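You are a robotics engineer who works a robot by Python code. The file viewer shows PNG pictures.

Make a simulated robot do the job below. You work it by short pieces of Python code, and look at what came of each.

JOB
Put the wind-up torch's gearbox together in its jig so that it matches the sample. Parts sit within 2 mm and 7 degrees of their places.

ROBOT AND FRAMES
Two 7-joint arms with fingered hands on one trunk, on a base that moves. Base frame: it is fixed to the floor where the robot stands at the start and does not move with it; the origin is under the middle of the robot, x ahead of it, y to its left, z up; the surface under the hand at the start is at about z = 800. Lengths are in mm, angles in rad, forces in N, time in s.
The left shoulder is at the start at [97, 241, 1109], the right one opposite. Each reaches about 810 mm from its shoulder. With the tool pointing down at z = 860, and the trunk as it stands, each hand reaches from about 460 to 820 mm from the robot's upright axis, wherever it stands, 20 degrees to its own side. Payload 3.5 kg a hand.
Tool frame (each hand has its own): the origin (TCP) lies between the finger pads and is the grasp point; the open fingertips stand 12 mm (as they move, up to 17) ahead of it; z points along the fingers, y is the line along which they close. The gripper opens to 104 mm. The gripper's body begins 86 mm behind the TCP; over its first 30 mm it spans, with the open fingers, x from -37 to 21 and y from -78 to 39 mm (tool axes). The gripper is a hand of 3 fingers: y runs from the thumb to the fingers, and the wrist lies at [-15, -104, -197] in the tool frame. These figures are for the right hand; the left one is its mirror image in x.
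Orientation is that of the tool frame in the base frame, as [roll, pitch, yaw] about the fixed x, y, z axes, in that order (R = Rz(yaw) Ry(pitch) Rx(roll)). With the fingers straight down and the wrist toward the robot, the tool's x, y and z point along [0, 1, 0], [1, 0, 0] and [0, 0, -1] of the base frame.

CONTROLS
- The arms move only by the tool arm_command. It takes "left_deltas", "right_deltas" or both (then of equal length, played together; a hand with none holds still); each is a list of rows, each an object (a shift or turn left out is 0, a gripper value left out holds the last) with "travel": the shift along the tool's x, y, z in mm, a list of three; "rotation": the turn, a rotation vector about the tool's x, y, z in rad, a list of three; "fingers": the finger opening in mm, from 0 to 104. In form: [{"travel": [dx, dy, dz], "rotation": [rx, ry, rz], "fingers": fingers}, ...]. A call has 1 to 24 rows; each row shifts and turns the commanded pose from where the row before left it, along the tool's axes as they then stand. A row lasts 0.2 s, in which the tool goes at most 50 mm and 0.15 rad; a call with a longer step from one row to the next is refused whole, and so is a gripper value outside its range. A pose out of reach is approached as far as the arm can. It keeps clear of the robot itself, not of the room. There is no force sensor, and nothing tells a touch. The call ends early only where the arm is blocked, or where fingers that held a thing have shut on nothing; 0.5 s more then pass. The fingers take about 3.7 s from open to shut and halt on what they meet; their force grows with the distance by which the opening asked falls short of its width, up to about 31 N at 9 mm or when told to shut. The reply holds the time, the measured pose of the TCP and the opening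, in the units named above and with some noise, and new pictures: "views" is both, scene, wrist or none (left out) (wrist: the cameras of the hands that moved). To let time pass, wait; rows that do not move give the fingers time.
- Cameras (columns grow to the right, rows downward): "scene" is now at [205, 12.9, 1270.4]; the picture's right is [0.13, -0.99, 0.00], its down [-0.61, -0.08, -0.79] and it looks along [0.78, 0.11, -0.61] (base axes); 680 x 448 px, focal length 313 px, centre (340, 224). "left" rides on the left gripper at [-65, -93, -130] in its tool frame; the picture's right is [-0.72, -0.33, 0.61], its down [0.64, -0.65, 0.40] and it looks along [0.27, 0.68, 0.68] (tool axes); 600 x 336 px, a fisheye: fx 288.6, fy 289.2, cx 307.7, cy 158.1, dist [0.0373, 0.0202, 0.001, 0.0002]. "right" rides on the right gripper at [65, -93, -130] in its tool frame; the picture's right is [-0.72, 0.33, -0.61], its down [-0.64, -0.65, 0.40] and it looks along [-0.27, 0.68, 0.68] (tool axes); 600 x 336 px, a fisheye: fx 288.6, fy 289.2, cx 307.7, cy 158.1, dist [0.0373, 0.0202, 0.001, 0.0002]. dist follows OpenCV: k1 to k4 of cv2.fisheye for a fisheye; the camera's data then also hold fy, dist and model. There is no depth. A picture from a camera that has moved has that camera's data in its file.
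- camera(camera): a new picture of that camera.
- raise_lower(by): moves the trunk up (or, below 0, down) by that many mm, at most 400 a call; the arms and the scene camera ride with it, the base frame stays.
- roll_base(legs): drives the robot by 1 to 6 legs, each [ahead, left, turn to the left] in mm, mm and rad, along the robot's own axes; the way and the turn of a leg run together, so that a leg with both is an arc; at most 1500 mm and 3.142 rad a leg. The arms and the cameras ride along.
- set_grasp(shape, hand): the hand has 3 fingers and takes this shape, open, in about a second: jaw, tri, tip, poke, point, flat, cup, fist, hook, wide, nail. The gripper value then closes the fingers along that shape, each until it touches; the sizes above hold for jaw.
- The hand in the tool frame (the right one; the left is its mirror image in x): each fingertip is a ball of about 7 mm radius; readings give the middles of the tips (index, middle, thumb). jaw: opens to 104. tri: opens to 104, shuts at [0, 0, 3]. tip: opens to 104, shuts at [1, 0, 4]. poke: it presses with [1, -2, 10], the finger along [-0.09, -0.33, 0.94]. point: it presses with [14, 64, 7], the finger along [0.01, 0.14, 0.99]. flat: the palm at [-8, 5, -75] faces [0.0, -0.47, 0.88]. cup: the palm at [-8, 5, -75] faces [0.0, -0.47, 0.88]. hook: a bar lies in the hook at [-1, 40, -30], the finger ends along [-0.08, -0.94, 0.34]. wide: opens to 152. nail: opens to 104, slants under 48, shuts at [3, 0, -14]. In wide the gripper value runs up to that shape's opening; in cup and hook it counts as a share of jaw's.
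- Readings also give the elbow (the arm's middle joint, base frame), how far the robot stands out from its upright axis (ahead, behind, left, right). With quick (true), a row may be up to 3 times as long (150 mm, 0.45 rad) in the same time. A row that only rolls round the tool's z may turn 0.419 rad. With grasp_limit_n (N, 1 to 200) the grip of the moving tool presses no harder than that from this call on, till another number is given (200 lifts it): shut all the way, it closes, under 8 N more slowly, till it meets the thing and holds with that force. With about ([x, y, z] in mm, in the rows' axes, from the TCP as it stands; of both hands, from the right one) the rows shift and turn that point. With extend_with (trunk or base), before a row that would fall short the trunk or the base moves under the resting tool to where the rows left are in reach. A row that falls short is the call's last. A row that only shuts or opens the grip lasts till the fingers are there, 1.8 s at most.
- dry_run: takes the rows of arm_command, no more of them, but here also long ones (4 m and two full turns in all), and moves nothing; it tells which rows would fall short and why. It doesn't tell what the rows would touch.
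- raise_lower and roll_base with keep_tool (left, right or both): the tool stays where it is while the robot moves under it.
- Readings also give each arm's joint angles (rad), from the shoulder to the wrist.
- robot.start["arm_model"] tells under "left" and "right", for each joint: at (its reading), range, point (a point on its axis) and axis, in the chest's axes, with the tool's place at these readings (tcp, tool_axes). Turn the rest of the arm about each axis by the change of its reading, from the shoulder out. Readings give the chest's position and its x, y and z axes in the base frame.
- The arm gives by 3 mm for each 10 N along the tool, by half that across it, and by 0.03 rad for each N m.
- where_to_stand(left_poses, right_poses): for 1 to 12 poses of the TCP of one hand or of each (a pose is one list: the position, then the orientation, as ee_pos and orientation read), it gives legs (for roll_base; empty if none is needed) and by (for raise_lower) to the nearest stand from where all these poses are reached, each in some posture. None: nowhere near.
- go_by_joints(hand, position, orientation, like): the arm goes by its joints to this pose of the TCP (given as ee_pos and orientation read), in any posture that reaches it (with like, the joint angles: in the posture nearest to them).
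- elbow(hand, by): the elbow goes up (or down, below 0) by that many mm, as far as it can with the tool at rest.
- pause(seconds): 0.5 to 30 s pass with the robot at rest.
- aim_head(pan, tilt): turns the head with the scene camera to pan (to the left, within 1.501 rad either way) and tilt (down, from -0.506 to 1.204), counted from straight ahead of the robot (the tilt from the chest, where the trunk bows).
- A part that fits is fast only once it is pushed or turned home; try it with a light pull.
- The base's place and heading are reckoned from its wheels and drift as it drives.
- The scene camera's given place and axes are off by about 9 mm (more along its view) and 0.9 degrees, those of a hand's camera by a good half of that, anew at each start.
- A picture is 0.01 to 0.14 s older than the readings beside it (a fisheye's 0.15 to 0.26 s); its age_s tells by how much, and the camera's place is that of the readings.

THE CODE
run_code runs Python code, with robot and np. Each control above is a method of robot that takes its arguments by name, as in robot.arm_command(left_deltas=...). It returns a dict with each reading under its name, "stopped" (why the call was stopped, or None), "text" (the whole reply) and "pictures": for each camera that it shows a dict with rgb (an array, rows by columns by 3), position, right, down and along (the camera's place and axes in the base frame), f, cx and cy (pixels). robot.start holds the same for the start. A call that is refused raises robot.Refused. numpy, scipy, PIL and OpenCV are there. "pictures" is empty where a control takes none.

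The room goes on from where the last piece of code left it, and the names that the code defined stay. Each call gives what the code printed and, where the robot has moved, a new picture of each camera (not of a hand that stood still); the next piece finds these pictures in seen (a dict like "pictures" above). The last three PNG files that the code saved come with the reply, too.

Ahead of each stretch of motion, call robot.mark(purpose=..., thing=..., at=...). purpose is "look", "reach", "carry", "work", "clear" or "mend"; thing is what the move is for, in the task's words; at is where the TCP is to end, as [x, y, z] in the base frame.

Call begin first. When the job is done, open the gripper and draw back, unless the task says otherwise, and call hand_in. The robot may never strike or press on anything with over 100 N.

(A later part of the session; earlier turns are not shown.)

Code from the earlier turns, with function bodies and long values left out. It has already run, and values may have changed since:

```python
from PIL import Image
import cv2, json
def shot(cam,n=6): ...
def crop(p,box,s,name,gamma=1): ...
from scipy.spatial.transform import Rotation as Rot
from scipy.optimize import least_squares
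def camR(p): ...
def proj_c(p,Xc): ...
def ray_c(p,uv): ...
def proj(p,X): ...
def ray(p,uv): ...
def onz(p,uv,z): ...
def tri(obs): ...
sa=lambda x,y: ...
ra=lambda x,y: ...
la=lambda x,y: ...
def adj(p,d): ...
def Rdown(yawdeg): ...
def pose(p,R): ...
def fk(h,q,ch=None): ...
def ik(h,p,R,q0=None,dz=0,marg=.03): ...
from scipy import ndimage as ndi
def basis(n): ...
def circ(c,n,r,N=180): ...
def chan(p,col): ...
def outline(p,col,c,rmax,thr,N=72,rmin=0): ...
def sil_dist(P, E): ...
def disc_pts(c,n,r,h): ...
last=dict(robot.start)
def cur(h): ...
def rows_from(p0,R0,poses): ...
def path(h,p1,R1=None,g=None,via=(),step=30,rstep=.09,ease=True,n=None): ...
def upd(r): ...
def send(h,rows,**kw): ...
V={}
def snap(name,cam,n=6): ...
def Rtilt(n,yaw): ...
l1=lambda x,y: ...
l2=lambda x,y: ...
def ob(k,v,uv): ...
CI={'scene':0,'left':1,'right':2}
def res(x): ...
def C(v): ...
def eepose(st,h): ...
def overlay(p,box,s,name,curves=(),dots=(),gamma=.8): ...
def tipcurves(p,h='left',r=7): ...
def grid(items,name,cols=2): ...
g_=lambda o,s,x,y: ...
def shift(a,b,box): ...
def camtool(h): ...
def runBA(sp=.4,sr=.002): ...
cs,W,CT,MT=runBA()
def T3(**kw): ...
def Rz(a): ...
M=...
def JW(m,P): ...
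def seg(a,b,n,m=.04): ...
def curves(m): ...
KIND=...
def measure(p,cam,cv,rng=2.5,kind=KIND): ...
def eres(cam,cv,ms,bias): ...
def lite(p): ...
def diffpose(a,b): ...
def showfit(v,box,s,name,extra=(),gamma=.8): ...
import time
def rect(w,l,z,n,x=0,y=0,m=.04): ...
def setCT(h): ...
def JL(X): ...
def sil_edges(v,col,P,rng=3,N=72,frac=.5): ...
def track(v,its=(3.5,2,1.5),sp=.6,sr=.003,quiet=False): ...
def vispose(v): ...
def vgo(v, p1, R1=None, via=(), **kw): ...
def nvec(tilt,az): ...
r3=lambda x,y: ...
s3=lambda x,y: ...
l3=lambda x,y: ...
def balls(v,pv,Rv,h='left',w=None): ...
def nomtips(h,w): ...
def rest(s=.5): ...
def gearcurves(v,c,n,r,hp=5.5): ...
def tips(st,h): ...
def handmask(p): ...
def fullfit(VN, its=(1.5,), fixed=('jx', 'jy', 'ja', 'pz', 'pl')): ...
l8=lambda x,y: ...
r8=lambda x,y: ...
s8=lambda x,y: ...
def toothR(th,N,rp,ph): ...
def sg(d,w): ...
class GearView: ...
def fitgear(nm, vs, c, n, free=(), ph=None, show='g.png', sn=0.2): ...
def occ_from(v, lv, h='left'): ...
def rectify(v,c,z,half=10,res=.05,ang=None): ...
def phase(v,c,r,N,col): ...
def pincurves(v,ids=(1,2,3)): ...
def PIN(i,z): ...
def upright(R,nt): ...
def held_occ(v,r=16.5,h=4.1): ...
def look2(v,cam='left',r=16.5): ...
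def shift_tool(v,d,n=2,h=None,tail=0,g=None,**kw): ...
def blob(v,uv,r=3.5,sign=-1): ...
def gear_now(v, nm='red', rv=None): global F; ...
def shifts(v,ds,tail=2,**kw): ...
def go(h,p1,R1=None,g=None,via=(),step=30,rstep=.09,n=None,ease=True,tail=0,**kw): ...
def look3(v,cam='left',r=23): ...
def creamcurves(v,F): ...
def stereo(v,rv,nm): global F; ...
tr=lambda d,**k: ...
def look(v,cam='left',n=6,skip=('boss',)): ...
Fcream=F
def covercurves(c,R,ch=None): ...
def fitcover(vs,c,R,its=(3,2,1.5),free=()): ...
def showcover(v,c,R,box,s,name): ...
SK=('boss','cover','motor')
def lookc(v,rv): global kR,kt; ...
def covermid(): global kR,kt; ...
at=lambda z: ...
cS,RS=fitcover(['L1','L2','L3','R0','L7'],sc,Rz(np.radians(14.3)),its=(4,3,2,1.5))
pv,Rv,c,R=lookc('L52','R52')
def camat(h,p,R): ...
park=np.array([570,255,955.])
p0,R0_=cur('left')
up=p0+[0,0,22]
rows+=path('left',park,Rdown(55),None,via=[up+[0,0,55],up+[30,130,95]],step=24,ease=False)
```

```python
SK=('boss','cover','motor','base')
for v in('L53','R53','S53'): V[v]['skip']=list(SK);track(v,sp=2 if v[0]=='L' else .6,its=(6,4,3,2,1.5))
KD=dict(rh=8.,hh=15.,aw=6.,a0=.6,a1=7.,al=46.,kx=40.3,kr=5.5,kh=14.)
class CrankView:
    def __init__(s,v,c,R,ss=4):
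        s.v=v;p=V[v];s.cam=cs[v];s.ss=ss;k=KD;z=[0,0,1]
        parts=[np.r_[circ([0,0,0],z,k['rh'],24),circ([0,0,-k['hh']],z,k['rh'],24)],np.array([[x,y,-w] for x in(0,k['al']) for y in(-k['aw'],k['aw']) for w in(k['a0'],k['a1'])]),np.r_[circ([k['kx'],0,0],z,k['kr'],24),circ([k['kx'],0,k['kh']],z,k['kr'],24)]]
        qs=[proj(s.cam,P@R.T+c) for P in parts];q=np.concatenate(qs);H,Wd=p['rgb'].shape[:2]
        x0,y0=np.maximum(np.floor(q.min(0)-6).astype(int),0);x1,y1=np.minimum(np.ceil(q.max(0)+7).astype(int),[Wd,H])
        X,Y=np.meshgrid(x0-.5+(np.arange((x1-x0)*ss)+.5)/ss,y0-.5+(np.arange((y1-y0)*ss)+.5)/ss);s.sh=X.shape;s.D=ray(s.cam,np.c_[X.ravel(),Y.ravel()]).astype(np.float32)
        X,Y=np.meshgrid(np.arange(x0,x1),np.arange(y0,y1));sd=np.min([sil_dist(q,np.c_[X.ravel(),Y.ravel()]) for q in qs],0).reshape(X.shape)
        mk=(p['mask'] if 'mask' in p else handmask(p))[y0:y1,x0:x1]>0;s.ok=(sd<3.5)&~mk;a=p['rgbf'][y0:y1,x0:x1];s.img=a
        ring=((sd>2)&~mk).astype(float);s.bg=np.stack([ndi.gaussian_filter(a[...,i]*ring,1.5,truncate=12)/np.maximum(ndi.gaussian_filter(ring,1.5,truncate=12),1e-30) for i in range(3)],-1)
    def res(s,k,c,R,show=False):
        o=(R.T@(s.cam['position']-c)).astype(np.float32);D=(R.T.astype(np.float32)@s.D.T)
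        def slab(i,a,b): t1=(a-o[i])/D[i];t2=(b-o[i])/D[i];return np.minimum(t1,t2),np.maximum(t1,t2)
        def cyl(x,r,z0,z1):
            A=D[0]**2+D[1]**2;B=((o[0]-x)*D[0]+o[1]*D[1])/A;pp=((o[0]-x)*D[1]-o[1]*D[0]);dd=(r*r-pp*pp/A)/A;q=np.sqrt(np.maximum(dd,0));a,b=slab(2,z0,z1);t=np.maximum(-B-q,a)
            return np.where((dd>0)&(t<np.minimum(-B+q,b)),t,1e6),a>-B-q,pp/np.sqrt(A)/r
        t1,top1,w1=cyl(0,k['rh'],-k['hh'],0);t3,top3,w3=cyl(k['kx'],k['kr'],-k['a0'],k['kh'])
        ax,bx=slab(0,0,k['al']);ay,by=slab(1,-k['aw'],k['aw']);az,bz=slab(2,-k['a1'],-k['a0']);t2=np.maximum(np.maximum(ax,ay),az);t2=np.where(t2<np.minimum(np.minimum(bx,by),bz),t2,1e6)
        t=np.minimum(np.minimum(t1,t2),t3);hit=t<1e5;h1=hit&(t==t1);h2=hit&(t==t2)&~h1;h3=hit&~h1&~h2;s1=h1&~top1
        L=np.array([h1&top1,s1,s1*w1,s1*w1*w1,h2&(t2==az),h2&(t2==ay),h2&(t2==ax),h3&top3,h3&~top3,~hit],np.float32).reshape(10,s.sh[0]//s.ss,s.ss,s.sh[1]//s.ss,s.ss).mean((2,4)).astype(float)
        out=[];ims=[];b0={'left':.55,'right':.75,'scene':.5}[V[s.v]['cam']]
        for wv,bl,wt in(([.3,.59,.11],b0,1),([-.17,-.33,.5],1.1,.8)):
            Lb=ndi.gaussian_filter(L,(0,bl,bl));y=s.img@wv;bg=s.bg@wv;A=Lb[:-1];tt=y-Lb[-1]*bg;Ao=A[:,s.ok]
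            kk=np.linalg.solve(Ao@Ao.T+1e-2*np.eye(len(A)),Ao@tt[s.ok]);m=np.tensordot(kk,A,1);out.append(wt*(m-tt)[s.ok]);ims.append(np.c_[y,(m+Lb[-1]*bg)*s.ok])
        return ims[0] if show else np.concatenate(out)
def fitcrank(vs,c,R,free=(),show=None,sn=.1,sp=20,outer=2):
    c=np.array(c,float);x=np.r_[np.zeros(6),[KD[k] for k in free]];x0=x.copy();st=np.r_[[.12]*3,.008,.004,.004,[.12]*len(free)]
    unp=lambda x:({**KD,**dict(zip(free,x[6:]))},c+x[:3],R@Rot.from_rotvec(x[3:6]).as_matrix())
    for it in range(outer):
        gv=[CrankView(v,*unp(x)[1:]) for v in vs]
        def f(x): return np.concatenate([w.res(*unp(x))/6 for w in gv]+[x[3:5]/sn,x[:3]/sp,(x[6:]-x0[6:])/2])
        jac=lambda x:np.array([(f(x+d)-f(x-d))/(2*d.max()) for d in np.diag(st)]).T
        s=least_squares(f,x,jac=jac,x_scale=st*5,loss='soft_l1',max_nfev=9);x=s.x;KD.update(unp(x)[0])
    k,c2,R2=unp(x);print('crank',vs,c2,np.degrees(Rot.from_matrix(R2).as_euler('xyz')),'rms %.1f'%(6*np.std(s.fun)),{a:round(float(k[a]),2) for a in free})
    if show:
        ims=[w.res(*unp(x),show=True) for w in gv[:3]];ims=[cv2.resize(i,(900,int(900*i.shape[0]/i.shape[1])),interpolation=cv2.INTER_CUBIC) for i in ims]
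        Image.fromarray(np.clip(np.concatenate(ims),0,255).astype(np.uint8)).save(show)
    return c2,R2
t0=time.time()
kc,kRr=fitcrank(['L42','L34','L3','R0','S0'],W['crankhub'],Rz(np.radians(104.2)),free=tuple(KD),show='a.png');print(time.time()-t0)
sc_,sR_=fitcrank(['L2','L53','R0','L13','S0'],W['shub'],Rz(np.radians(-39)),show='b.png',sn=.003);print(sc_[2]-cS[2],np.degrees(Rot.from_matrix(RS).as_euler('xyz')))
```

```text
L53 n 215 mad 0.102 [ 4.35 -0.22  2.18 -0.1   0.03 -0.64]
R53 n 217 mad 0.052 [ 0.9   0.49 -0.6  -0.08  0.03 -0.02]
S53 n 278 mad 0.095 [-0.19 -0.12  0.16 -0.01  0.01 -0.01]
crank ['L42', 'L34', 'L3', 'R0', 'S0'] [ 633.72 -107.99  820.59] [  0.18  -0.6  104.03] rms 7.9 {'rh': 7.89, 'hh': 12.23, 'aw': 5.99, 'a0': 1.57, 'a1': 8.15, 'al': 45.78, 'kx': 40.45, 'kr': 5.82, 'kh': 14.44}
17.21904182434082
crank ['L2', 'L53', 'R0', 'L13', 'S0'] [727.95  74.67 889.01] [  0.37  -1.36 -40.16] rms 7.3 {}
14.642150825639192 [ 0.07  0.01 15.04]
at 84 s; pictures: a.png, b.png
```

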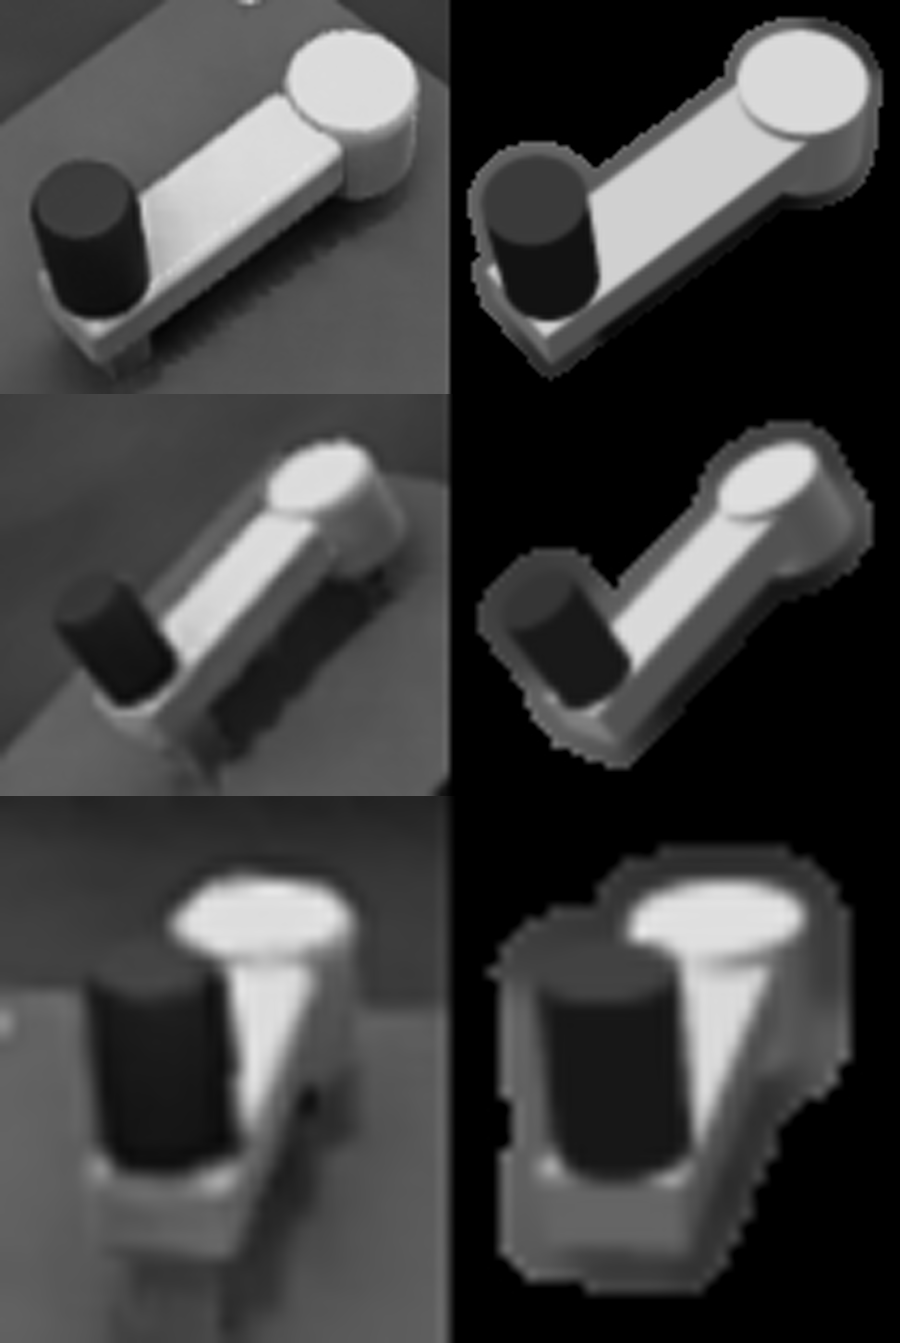

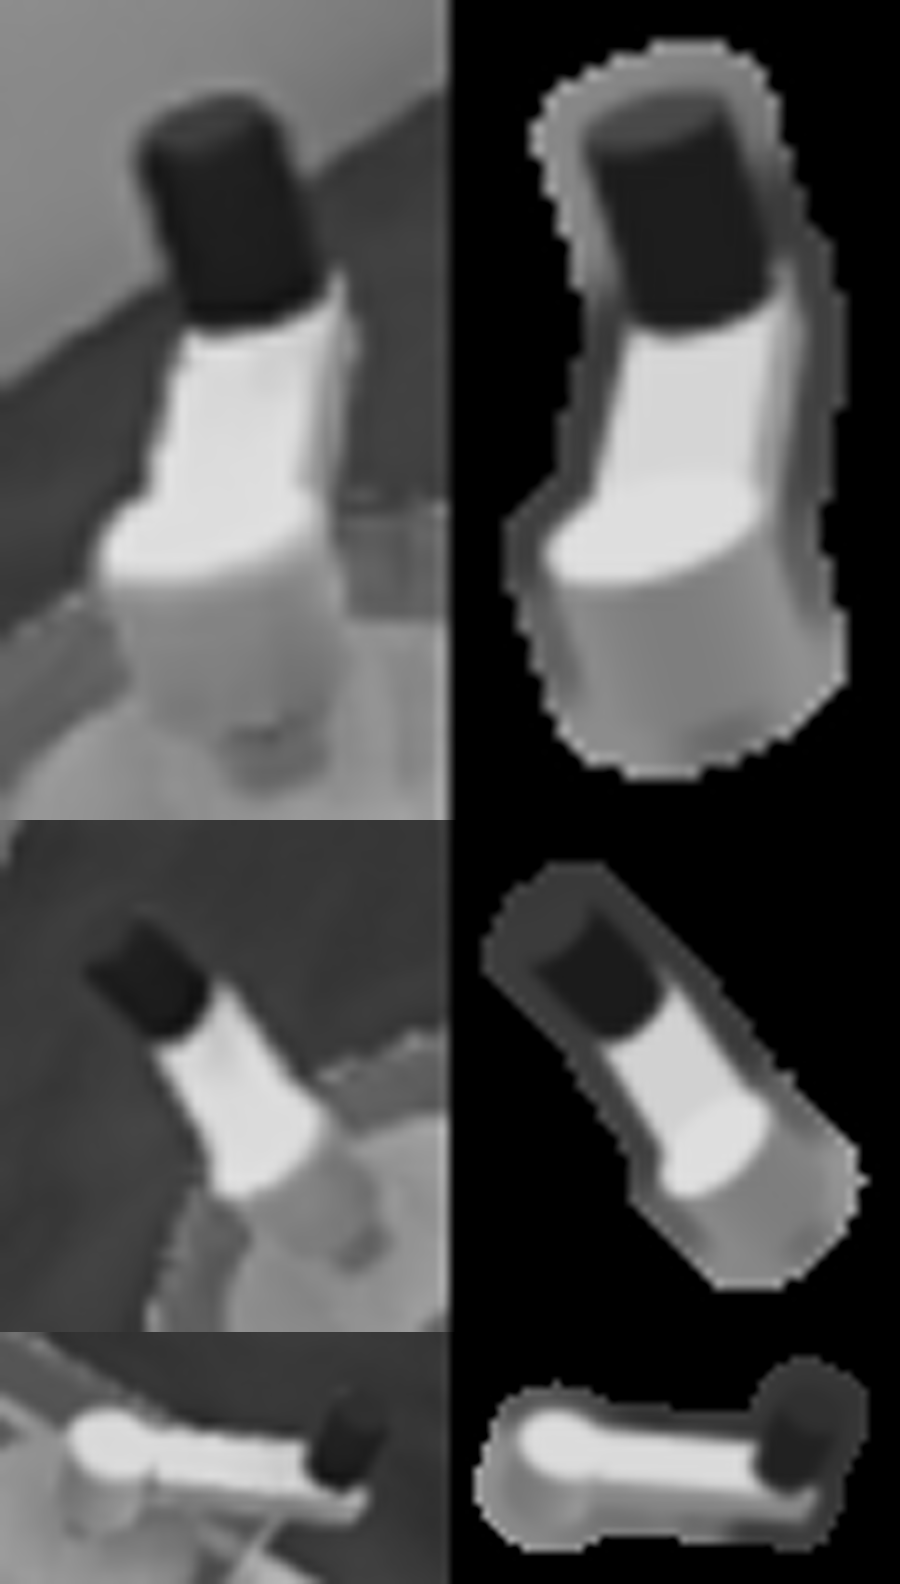

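```python
ex=kRr[:,0]*[1,1,0];ex/=np.linalg.norm(ex)
Rq=Rtilt(nvec(3.5,195),195.5);mid=kc+ex*18.3+[0,0,-4.7];gq=np.array([-1.3,-.4,3.5]);pq=mid-Rq@gq
Rz_=Rz(np.radians(-40.3-104.03));hubT=PIN(3,845.3);Rq2=Rz_@Rq;pq2=hubT+Rz_@(pq-kc);print(pq,pq2)
print(ik('right',pq,Rq),ik('right',pq2,Rq2),ik('right',pq2+[0,0,35],Rq2))
p0,R0_=cur('right')
print(robot.dry_run(right_deltas=rows_from(p0,R0_,[(pq+[0,0,30],Rq,68),(pq-[0,0,4],Rq,68),(pq+[0,0,50],Rq,50),(pq2+[0,0,40],Rq2,50),(pq2-[0,0,8],Rq2,50)]))['text'])
robot.mark(purpose='reach',thing='crank',at=[float(v) for v in pq])
vgo('R53',pq+[0,0,32],Rq,g=68,via=[pq+[-5,-5,110]],step=22,rstep=.095,tail=2)
pv,Rv=look('R54','right',skip=SK);look('L54',skip=SK);look('S54','scene',skip=SK);print(last['right_joint angles'],last['right_fingertips'])
showfit('R54',(0,0,400,336),3,'a.png');overlay(V['S54'],(390,240,470,310),12,'b.png',balls('S54',pv,Rv,'right'));overlay(V['R54'],(220,130,370,336),5.5,'c.png',balls('R54',pv,Rv,'right'))
```

```text
[627.72 -90.25 819.3 ] [495.67  14.07 844.01]
(np.float64(0.014113373335288773), array([ 1.41,  0.11, -0.76,  0.61,  1.38, -1.56, -1.54])) (np.float64(0.0015206731363140672), array([ 1.62, -0.03, -1.62,  1.56,  0.93, -1.98,  2.17])) (np.float64(0.001488337179666788), array([ 1.74, -0.03, -1.62,  1.58,  1.05, -1.98,  2.19]))
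every row is in reach
right fingertips at the last pose, as now bent (base frame): [[543.0, -18.0, 833.0], [533.0, -32.0, 833.0], [448.0, 51.0, 834.0]]
t 88.6 right [629.8, -88.1, 849.9] [3.141, 0.064, -2.875] w 70.0 stop None
R54 n 123 mad 0.079 [-3.69  0.95 -1.63  0.11  0.14  0.15]
  vis [628.42 -92.55 850.17] [ 179.69    3.72 -164.77] d [-1.38 -4.45  0.27]
L54 n 217 mad 0.125 [ 0.77  2.79  1.37  0.38  0.21 -0.08]
  vis [572.54 255.59 949.85] [-179.95    0.54   54.93] d [ 2.44  0.99 -3.85]
S54 n 284 mad 0.101 [-0.1  -0.21 -0.15 -0.02  0.01  0.  ]
[1.485, 0.148, -0.883, 0.635, 1.52, -1.557, -1.485] [[6.4, 41.7, 4.2], [-11.2, 40.8, 3.9], [0.6, -42.3, 3.0]]
at 89 s; pictures: scene, right, a.png, b.png, c.png
```

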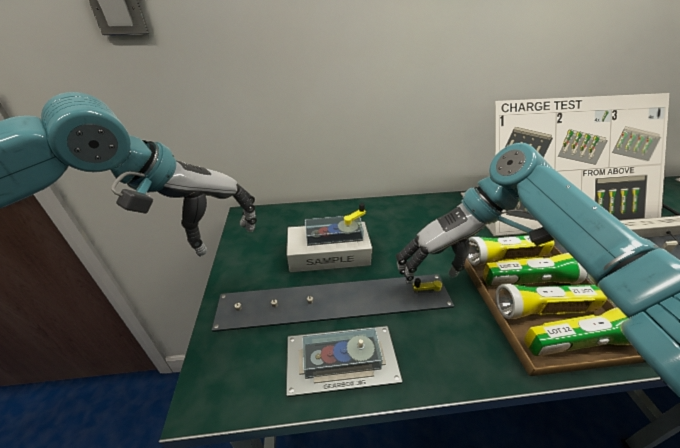

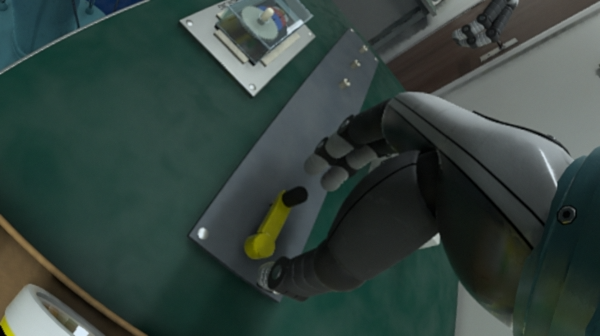

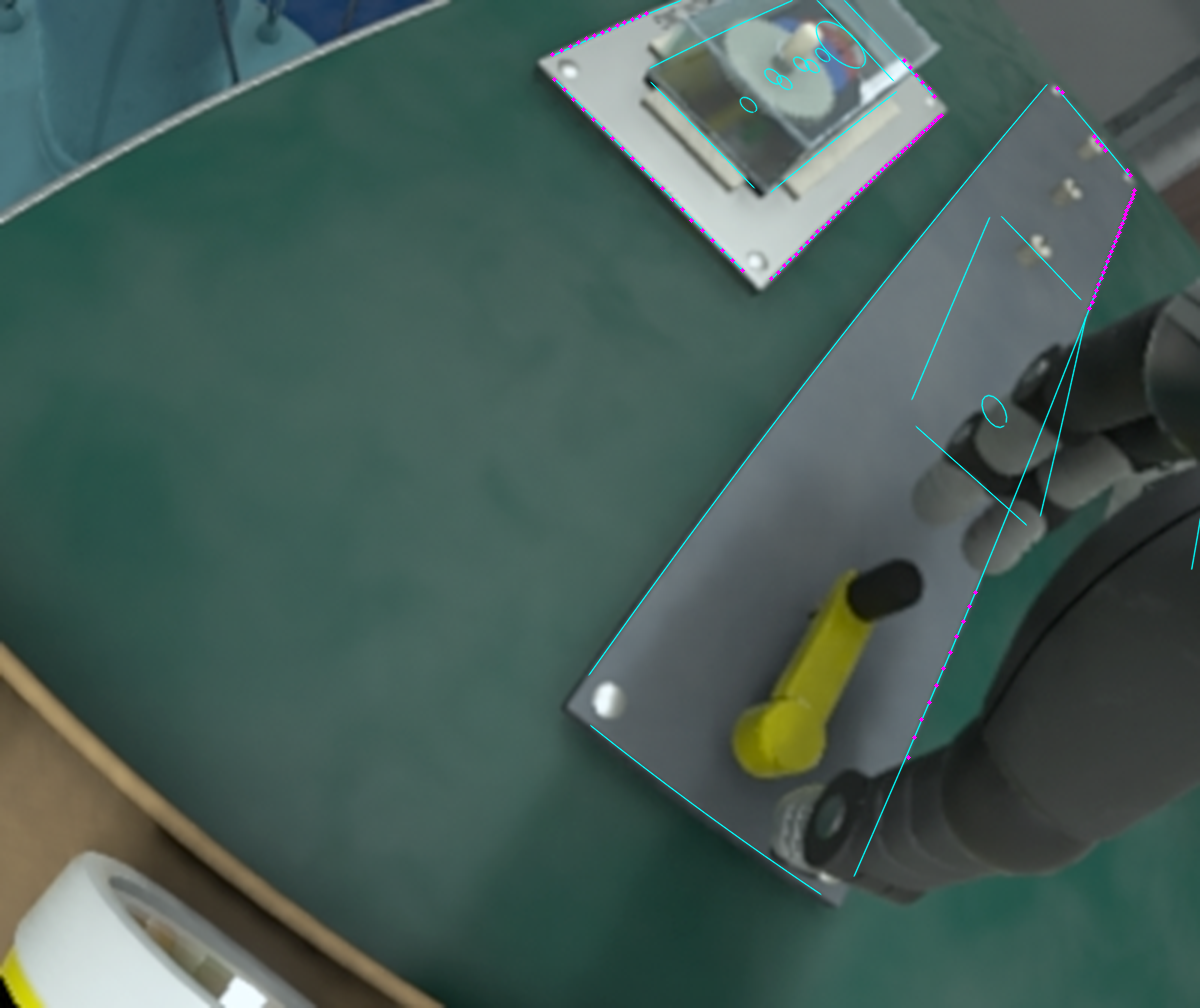

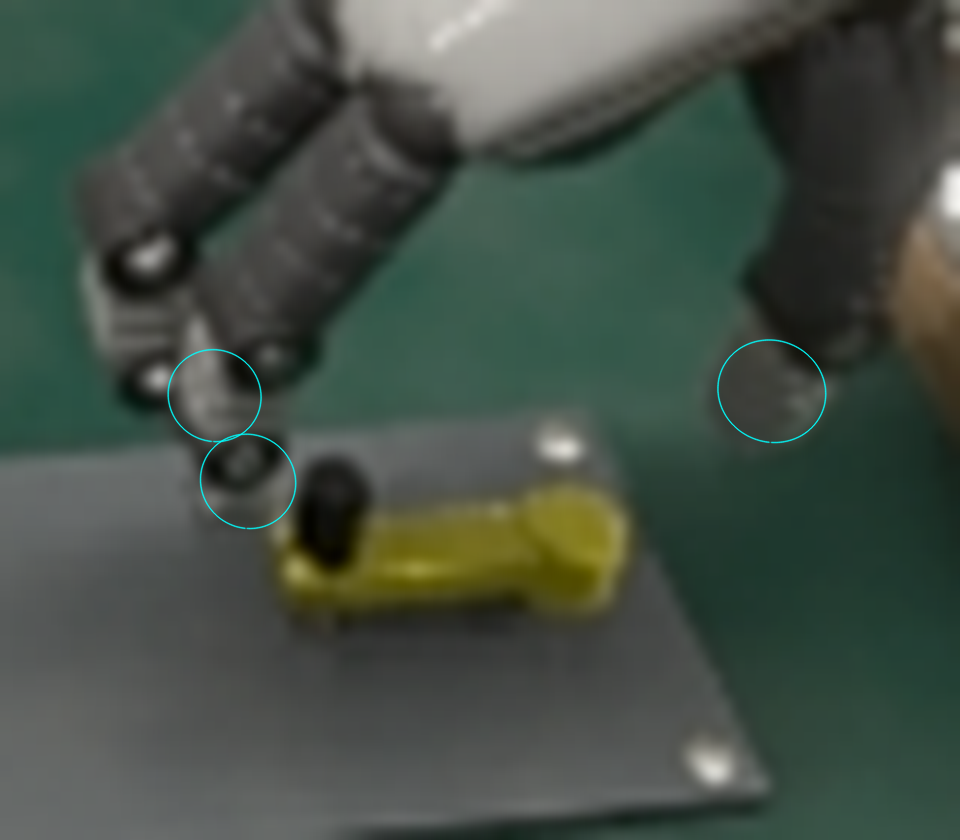

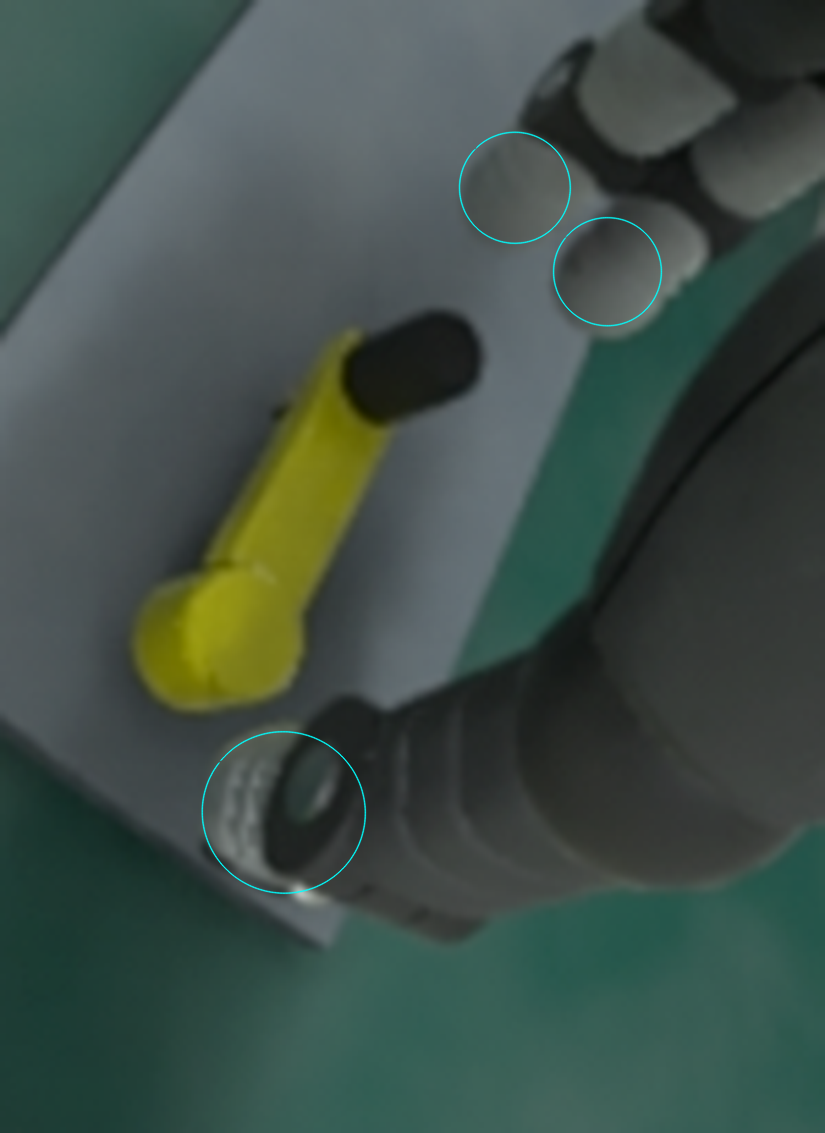

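```python
c54,R54=fitcrank(['R54'],kc,kRr,sn=.005);print(Rv.T@(c54+ex*18.3+[0,0,-4.7]-pv),Rv.T@(mid-pv))
pq=mid-Rv@gq;d=pq-pv;print(d)
shifts('R54',[[d[0]*.5,d[1]*.5,d[2]*.2],[d[0]*.35,d[1]*.35,d[2]*.3],[0,0,d[2]*.27],[0,0,d[2]*.16],[0,0,d[2]*.07]])
pv,Rv=look('R55','right',skip=SK);look('S55','scene',skip=SK)
c55,R55=fitcrank(['R55'],kc,kRr,sn=.005);print(Rv.T@(c55+ex*18.3+[0,0,-4.7]-pv),Rv.T@(mid-pv),last['right_fingertips'])
def crankcurves(v,c,R):
    k=KD;z=[0,0,1];o=[circ([0,0,0],z,k['rh']),circ([0,0,-k['hh']],z,k['rh']),circ([k['kx'],0,k['kh']],z,k['kr'])]+[np.array([[6,-k['aw'],-w],[k['al'],-k['aw'],-w],[k['al'],k['aw'],-w],[6,k['aw'],-w]]) for w in(k['a0'],k['a1'])]
    return [(proj(cs[v],P@R.T+c),(255,0,255)) for P in o]
overlay(V['S55'],(390,250,470,320),12,'b.png',balls('S55',pv,Rv,'right')+crankcurves('S55',kc,kRr),gamma=.6);overlay(V['R55'],(220,130,370,336),5.5,'c.png',balls('R55',pv,Rv,'right')+crankcurves('R55',kc,kRr),gamma=.6)
```

```text
crank ['R54'] [ 633.28 -108.4   820.51] [ -1.26  -1.19 104.  ] rms 4.9 {}
[ 1.31  1.54 34.35] [ 0.78  1.82 34.32]
[ -0.71   2.28 -30.87]
t 90.1 right [627.6, -87.4, 819.7] [3.14, 0.063, -2.867] w 70.0 stop None
R55 n 100 mad 0.069 [-1.45  0.44 -3.87 -0.06 -0.13  0.03]
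  vis [627.83 -92.04 819.69] [-179.92    3.63 -164.24] d [ 0.23 -4.64 -0.01]
S55 n 282 mad 0.099 [ 0.13 -0.2  -0.06 -0.02  0.    0.02]
crank ['R55'] [ 633.21 -109.57  824.19] [  0.66   1.47 103.55] rms 5.1 {}
[-0.96 -0.04  0.26] [-1.65  1.35  3.91] [[6.4, 41.7, 4.2], [-11.2, 40.8, 3.9], [0.6, -42.3, 3.0]]
at 90 s; pictures: scene, right, b.png, c.png
```

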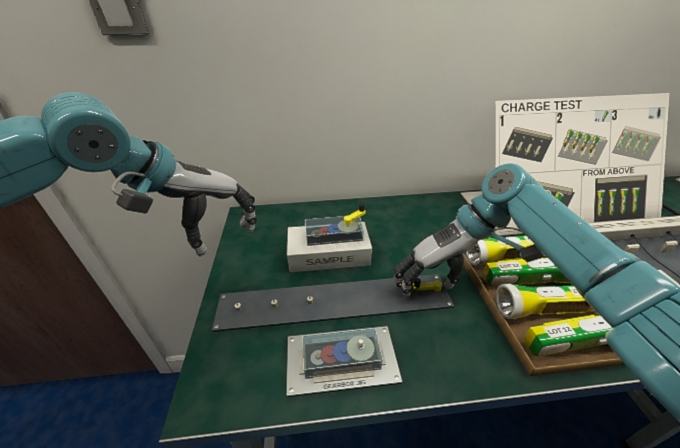

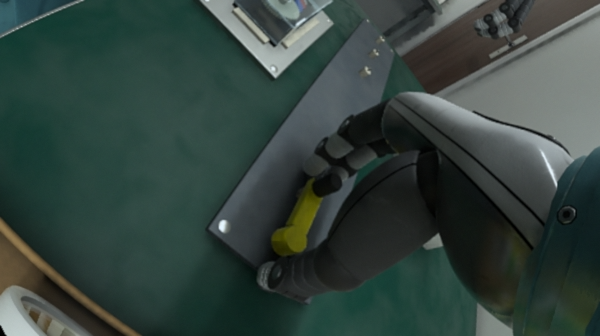

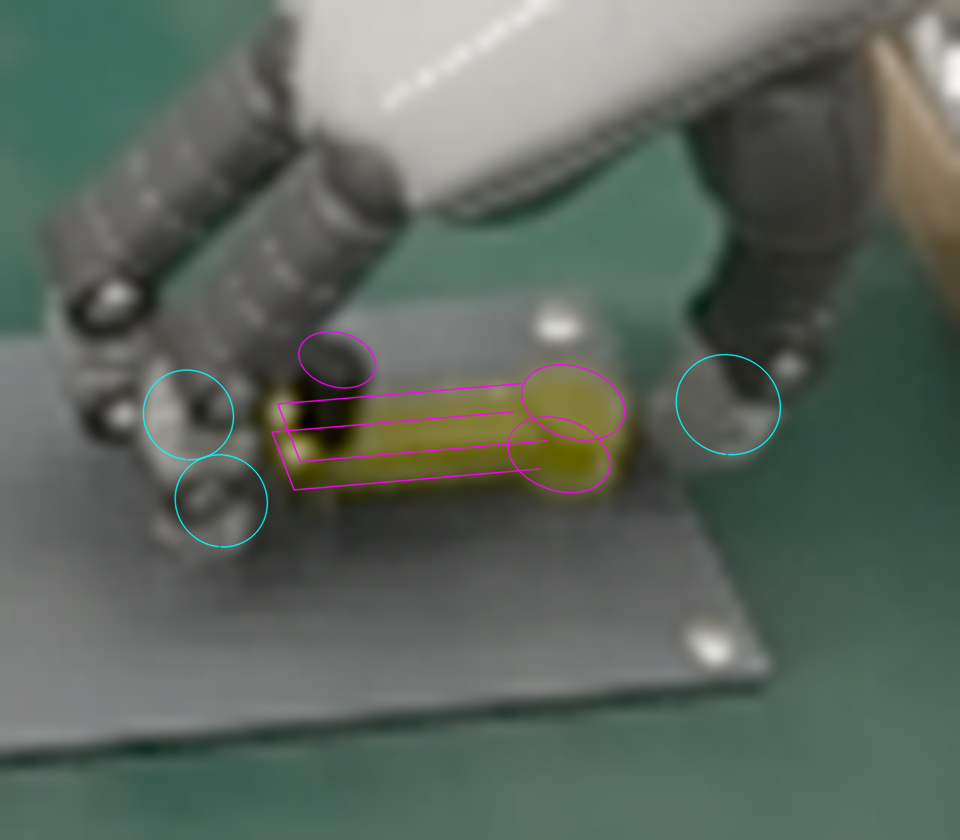

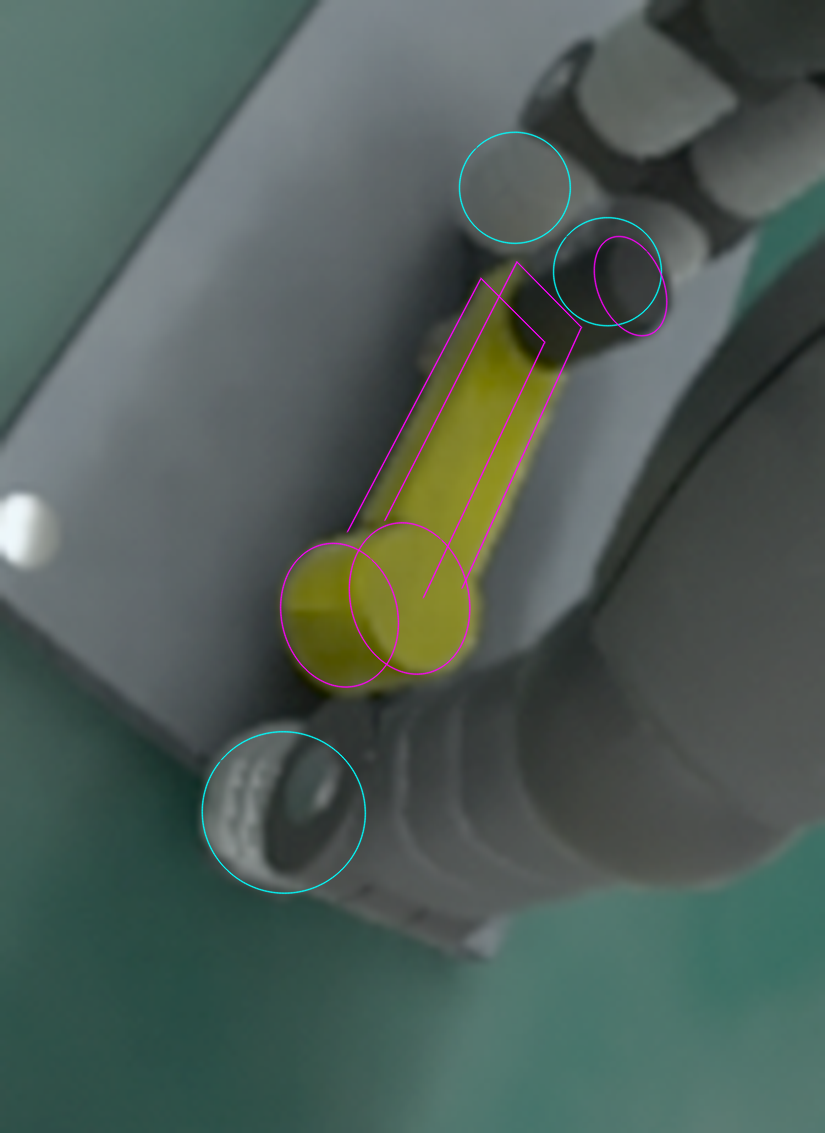

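```python
KIND['strip']=(1,None,8)
for v in('L2','L42','L34','R0','S54'):
    cv=curves(M);ms=measure(V[v],cs[v],cv,2)
    print(v,{k:round(float(np.median(eres(cs[v],cv,{k:ms[k]},M['e%d'%CI[V[v]['cam']]]))),2) for k in ms if k.startswith('strip')})
for v in('R54','R55'):
    track(v,sp=3,its=(6,4,3,2,1.5));pv,Rv=vispose(v);print(pv,pv-V[v]['state']['right_ee_pos'],Rv.T@(mid-pv))
    c_,R_=fitcrank([v],kc,kRr,sn=.002);print('  ',Rv.T@(c_+ex*18.3+[0,0,-4.7]-pv))
overlay(V['S55'],(390,250,470,320),12,'b.png',balls('S55',pv,Rv,'right')+crankcurves('S55',kc,kRr),gamma=.5);overlay(V['R55'],(190,130,370,336),5.5,'c.png',balls('R55',pv,Rv,'right')+crankcurves('R55',kc,kRr)+[proj(cs['R55'],P) for k,P in curves(M).items() if k.startswith('strip')],[m[1] for m in V['R55']['ms'].values()]+[proj(cs['R55'],W['sNR'])],gamma=.6)
```

```text
L2 {'stripF': 0.02, 'stripN': 1.02, 'stripR': 0.02}
L42 {'stripF': -0.03, 'stripN': 1.12, 'stripR': 0.02}
L34 {'stripF': 0.02, 'stripN': 0.32, 'stripR': 0.02}
R0 {'stripF': 0.03, 'stripN': 0.63, 'stripR': -0.07}
S54 {'stripF': 0.08, 'stripL': -0.02, 'stripN': 0.28, 'stripR': 0.08}
R54 n 204 mad 0.194 [-4.15  0.02 -1.85 -0.02  0.24  0.01]
[627.89 -92.55 850.5 ] [-1.91 -4.45  0.6 ] [ 0.41  1.72 34.67]
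crank ['R54'] [ 632.93 -108.3   820.69] [ -1.23  -1.15 104.06] rms 5.0 {}
   [ 1.25  1.63 34.51]
R55 n 174 mad 0.196 [-2.55 -0.13 -3.46 -0.09 -0.01  0.14]
[627.01 -91.94 819.05] [-0.59 -4.54 -0.65] [-2.44  1.03  3.33]
crank ['R55'] [ 632.66 -109.02  822.81] [  0.37   0.96 103.67] rms 5.2 {}
   [-1.29  0.32  1.03]
at 90 s; pictures: b.png, c.png
```

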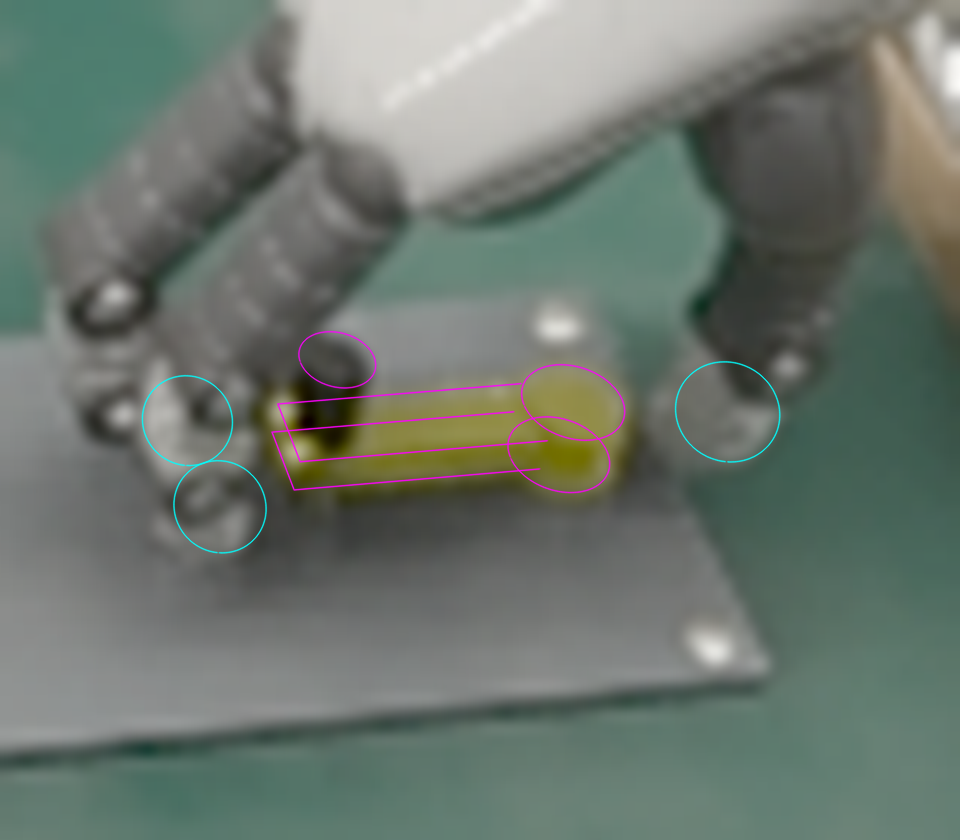

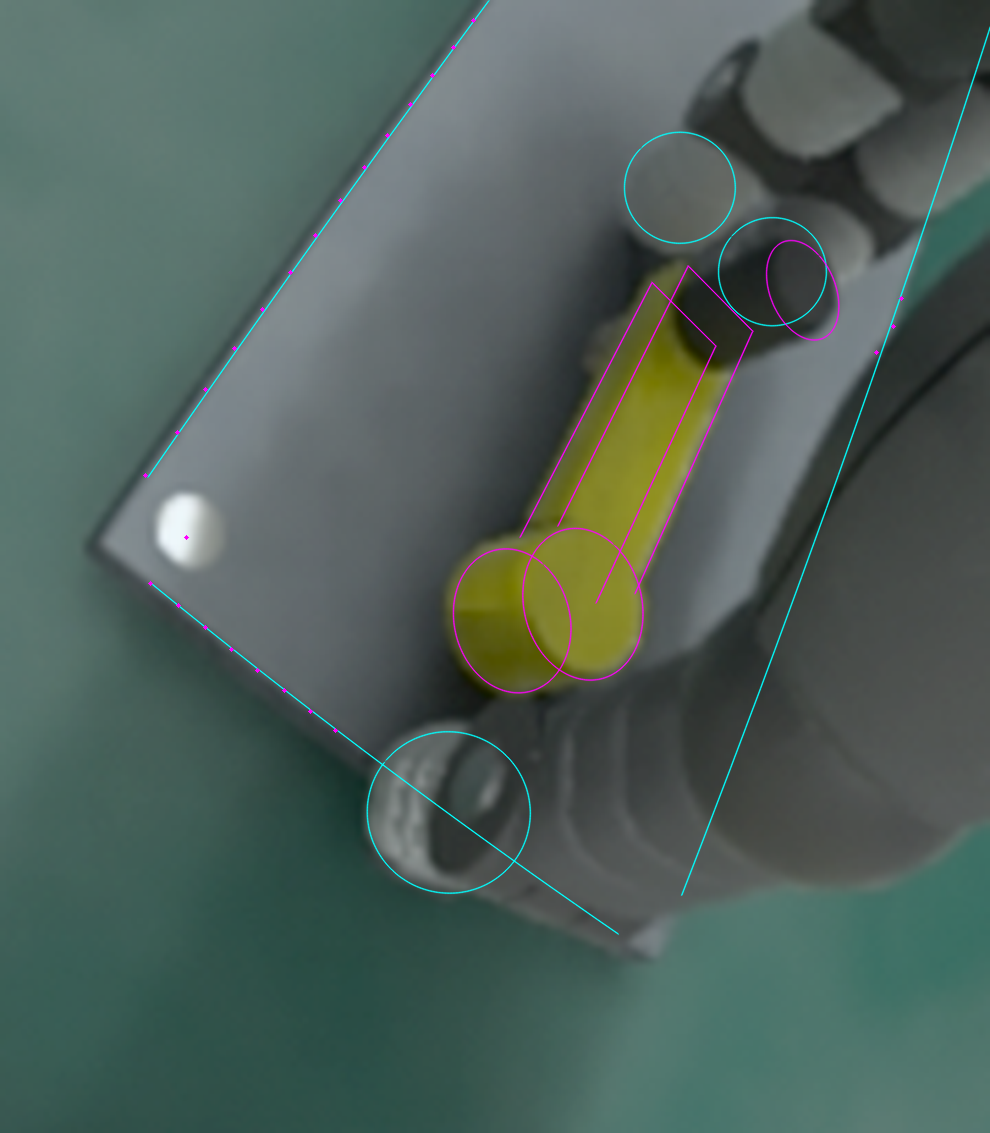

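```python
KIND['strip']=(1,'far',8)
r=send('right',[{'travel':[-.3,1.1,-.2],'fingers':62},{'fingers':0},{'fingers':0}],grasp_limit_n=7.5);print(r['right_fingertips'])
pv,Rv=look('R56','right',skip=SK);look('S56','scene',skip=SK)
overlay(V['S56'],(390,250,470,320),12,'b.png',crankcurves('S56',kc,kRr),gamma=.5);overlay(V['R56'],(240,150,370,300),7,'c.png',crankcurves('R56',kc,kRr),gamma=.6)
```

```text
t 92.1 right [628.5, -87.1, 819.7] [3.14, 0.063, -2.867] w 45.3 stop None
[[6.5, 30.9, 3.3], [-11.2, 24.4, 2.7], [0.2, -33.6, 2.8]]
R56 n 101 mad 0.076 [-1.35  0.53 -3.19 -0.06 -0.43 -0.07]
  vis [627.83 -91.92 821.3 ] [-179.77    3.63 -164.19] d [-0.67 -4.82  1.6 ]
S56 n 282 mad 0.105 [ 0.05 -0.26 -0.06 -0.02  0.01  0.01]
at 92 s; pictures: scene, right, b.png, c.png
```

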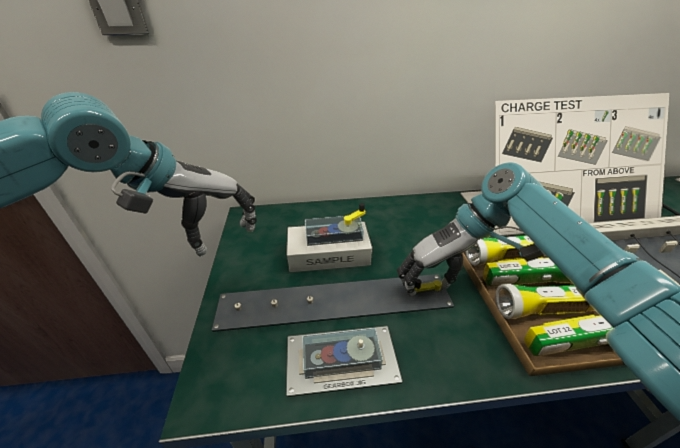

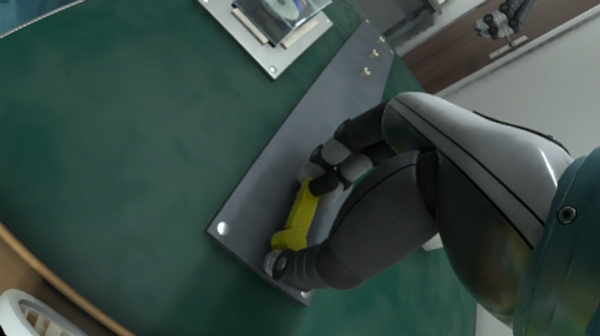

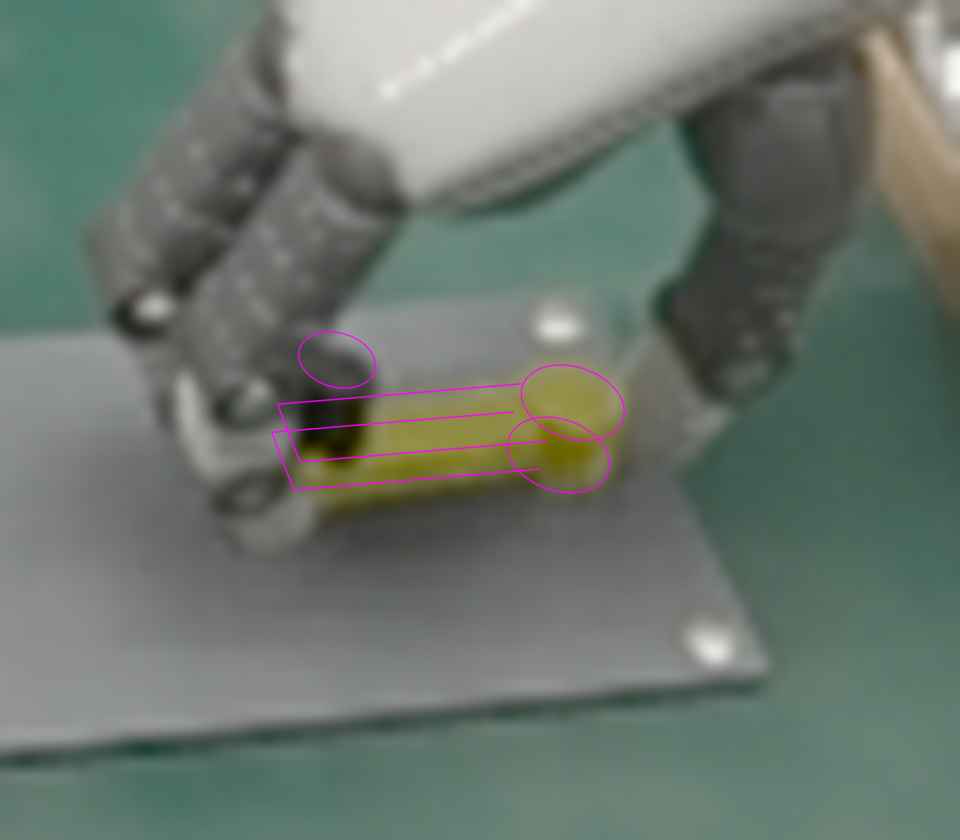

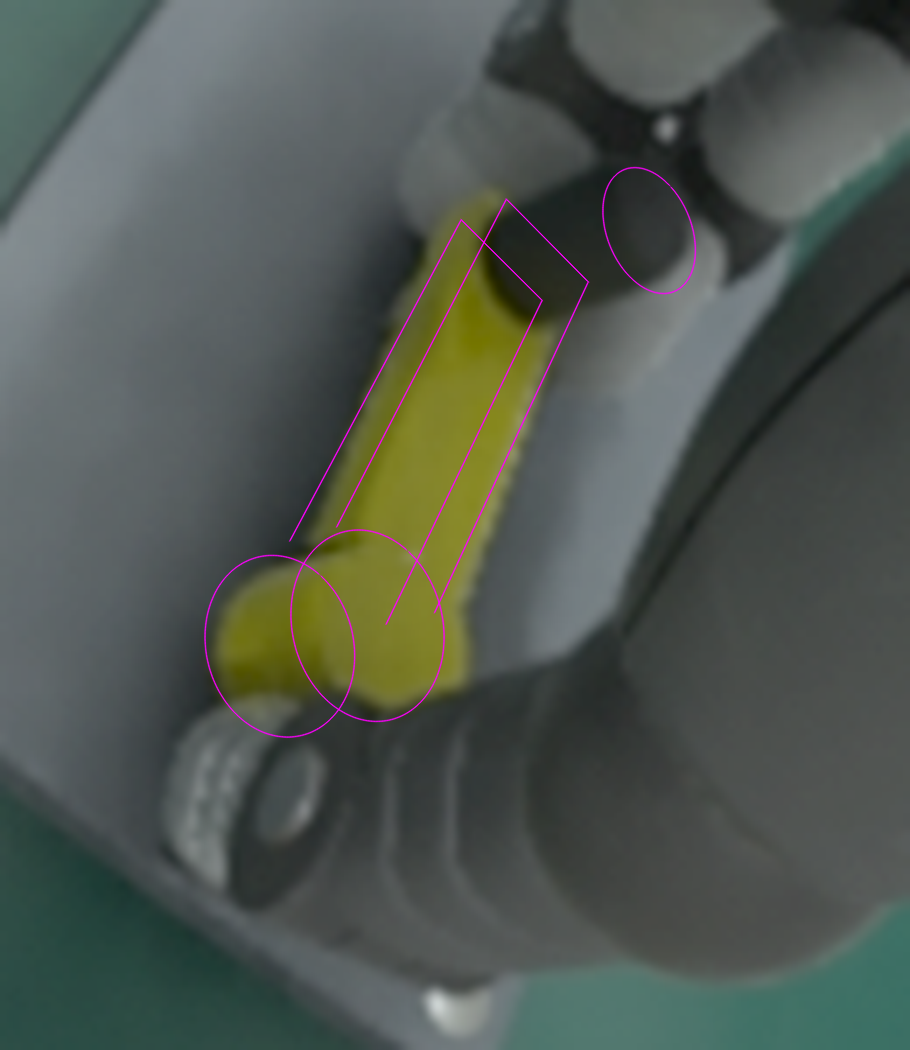

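```python
robot.mark(purpose='carry',thing='crank',at=[float(v) for v in pq2])
r=shifts('R56',[[0,0,3],[0,0,5],[0,0,8],[-1,1,10],[-3,2,10]],tail=1);print(r['right_fingertips'])
pv,Rv=look('R57','right',skip=SK);look('S57','scene',skip=SK);look('L57',skip=SK)
overlay(V['S57'],(390,235,470,305),12,'b.png',gamma=.5);overlay(V['R57'],(240,150,370,300),7,'c.png',gamma=.6)
```

```text
t 93.5 right [624.0, -83.1, 856.2] [3.141, 0.064, -2.867] w 44.8 stop None
[[5.6, 31.3, 3.6], [-11.2, 24.4, 2.7], [0.2, -33.6, 2.8]]
R57 n 122 mad 0.074 [-5.72  2.36  2.21 -0.08 -0.    0.04]
  vis [624.57 -88.32 851.57] [ 179.98    3.75 -164.35] d [ 0.57 -5.22 -4.63]
S57 n 286 mad 0.096 [ 0.03 -0.33 -0.2  -0.03  0.02  0.  ]
L57 n 215 mad 0.125 [ 0.74  2.73  1.4   0.38  0.2  -0.07]
  vis [572.51 255.63 949.89] [-179.96    0.54   54.93] d [ 2.41  1.03 -3.81]
at 94 s; pictures: scene, right, b.png, c.png
```

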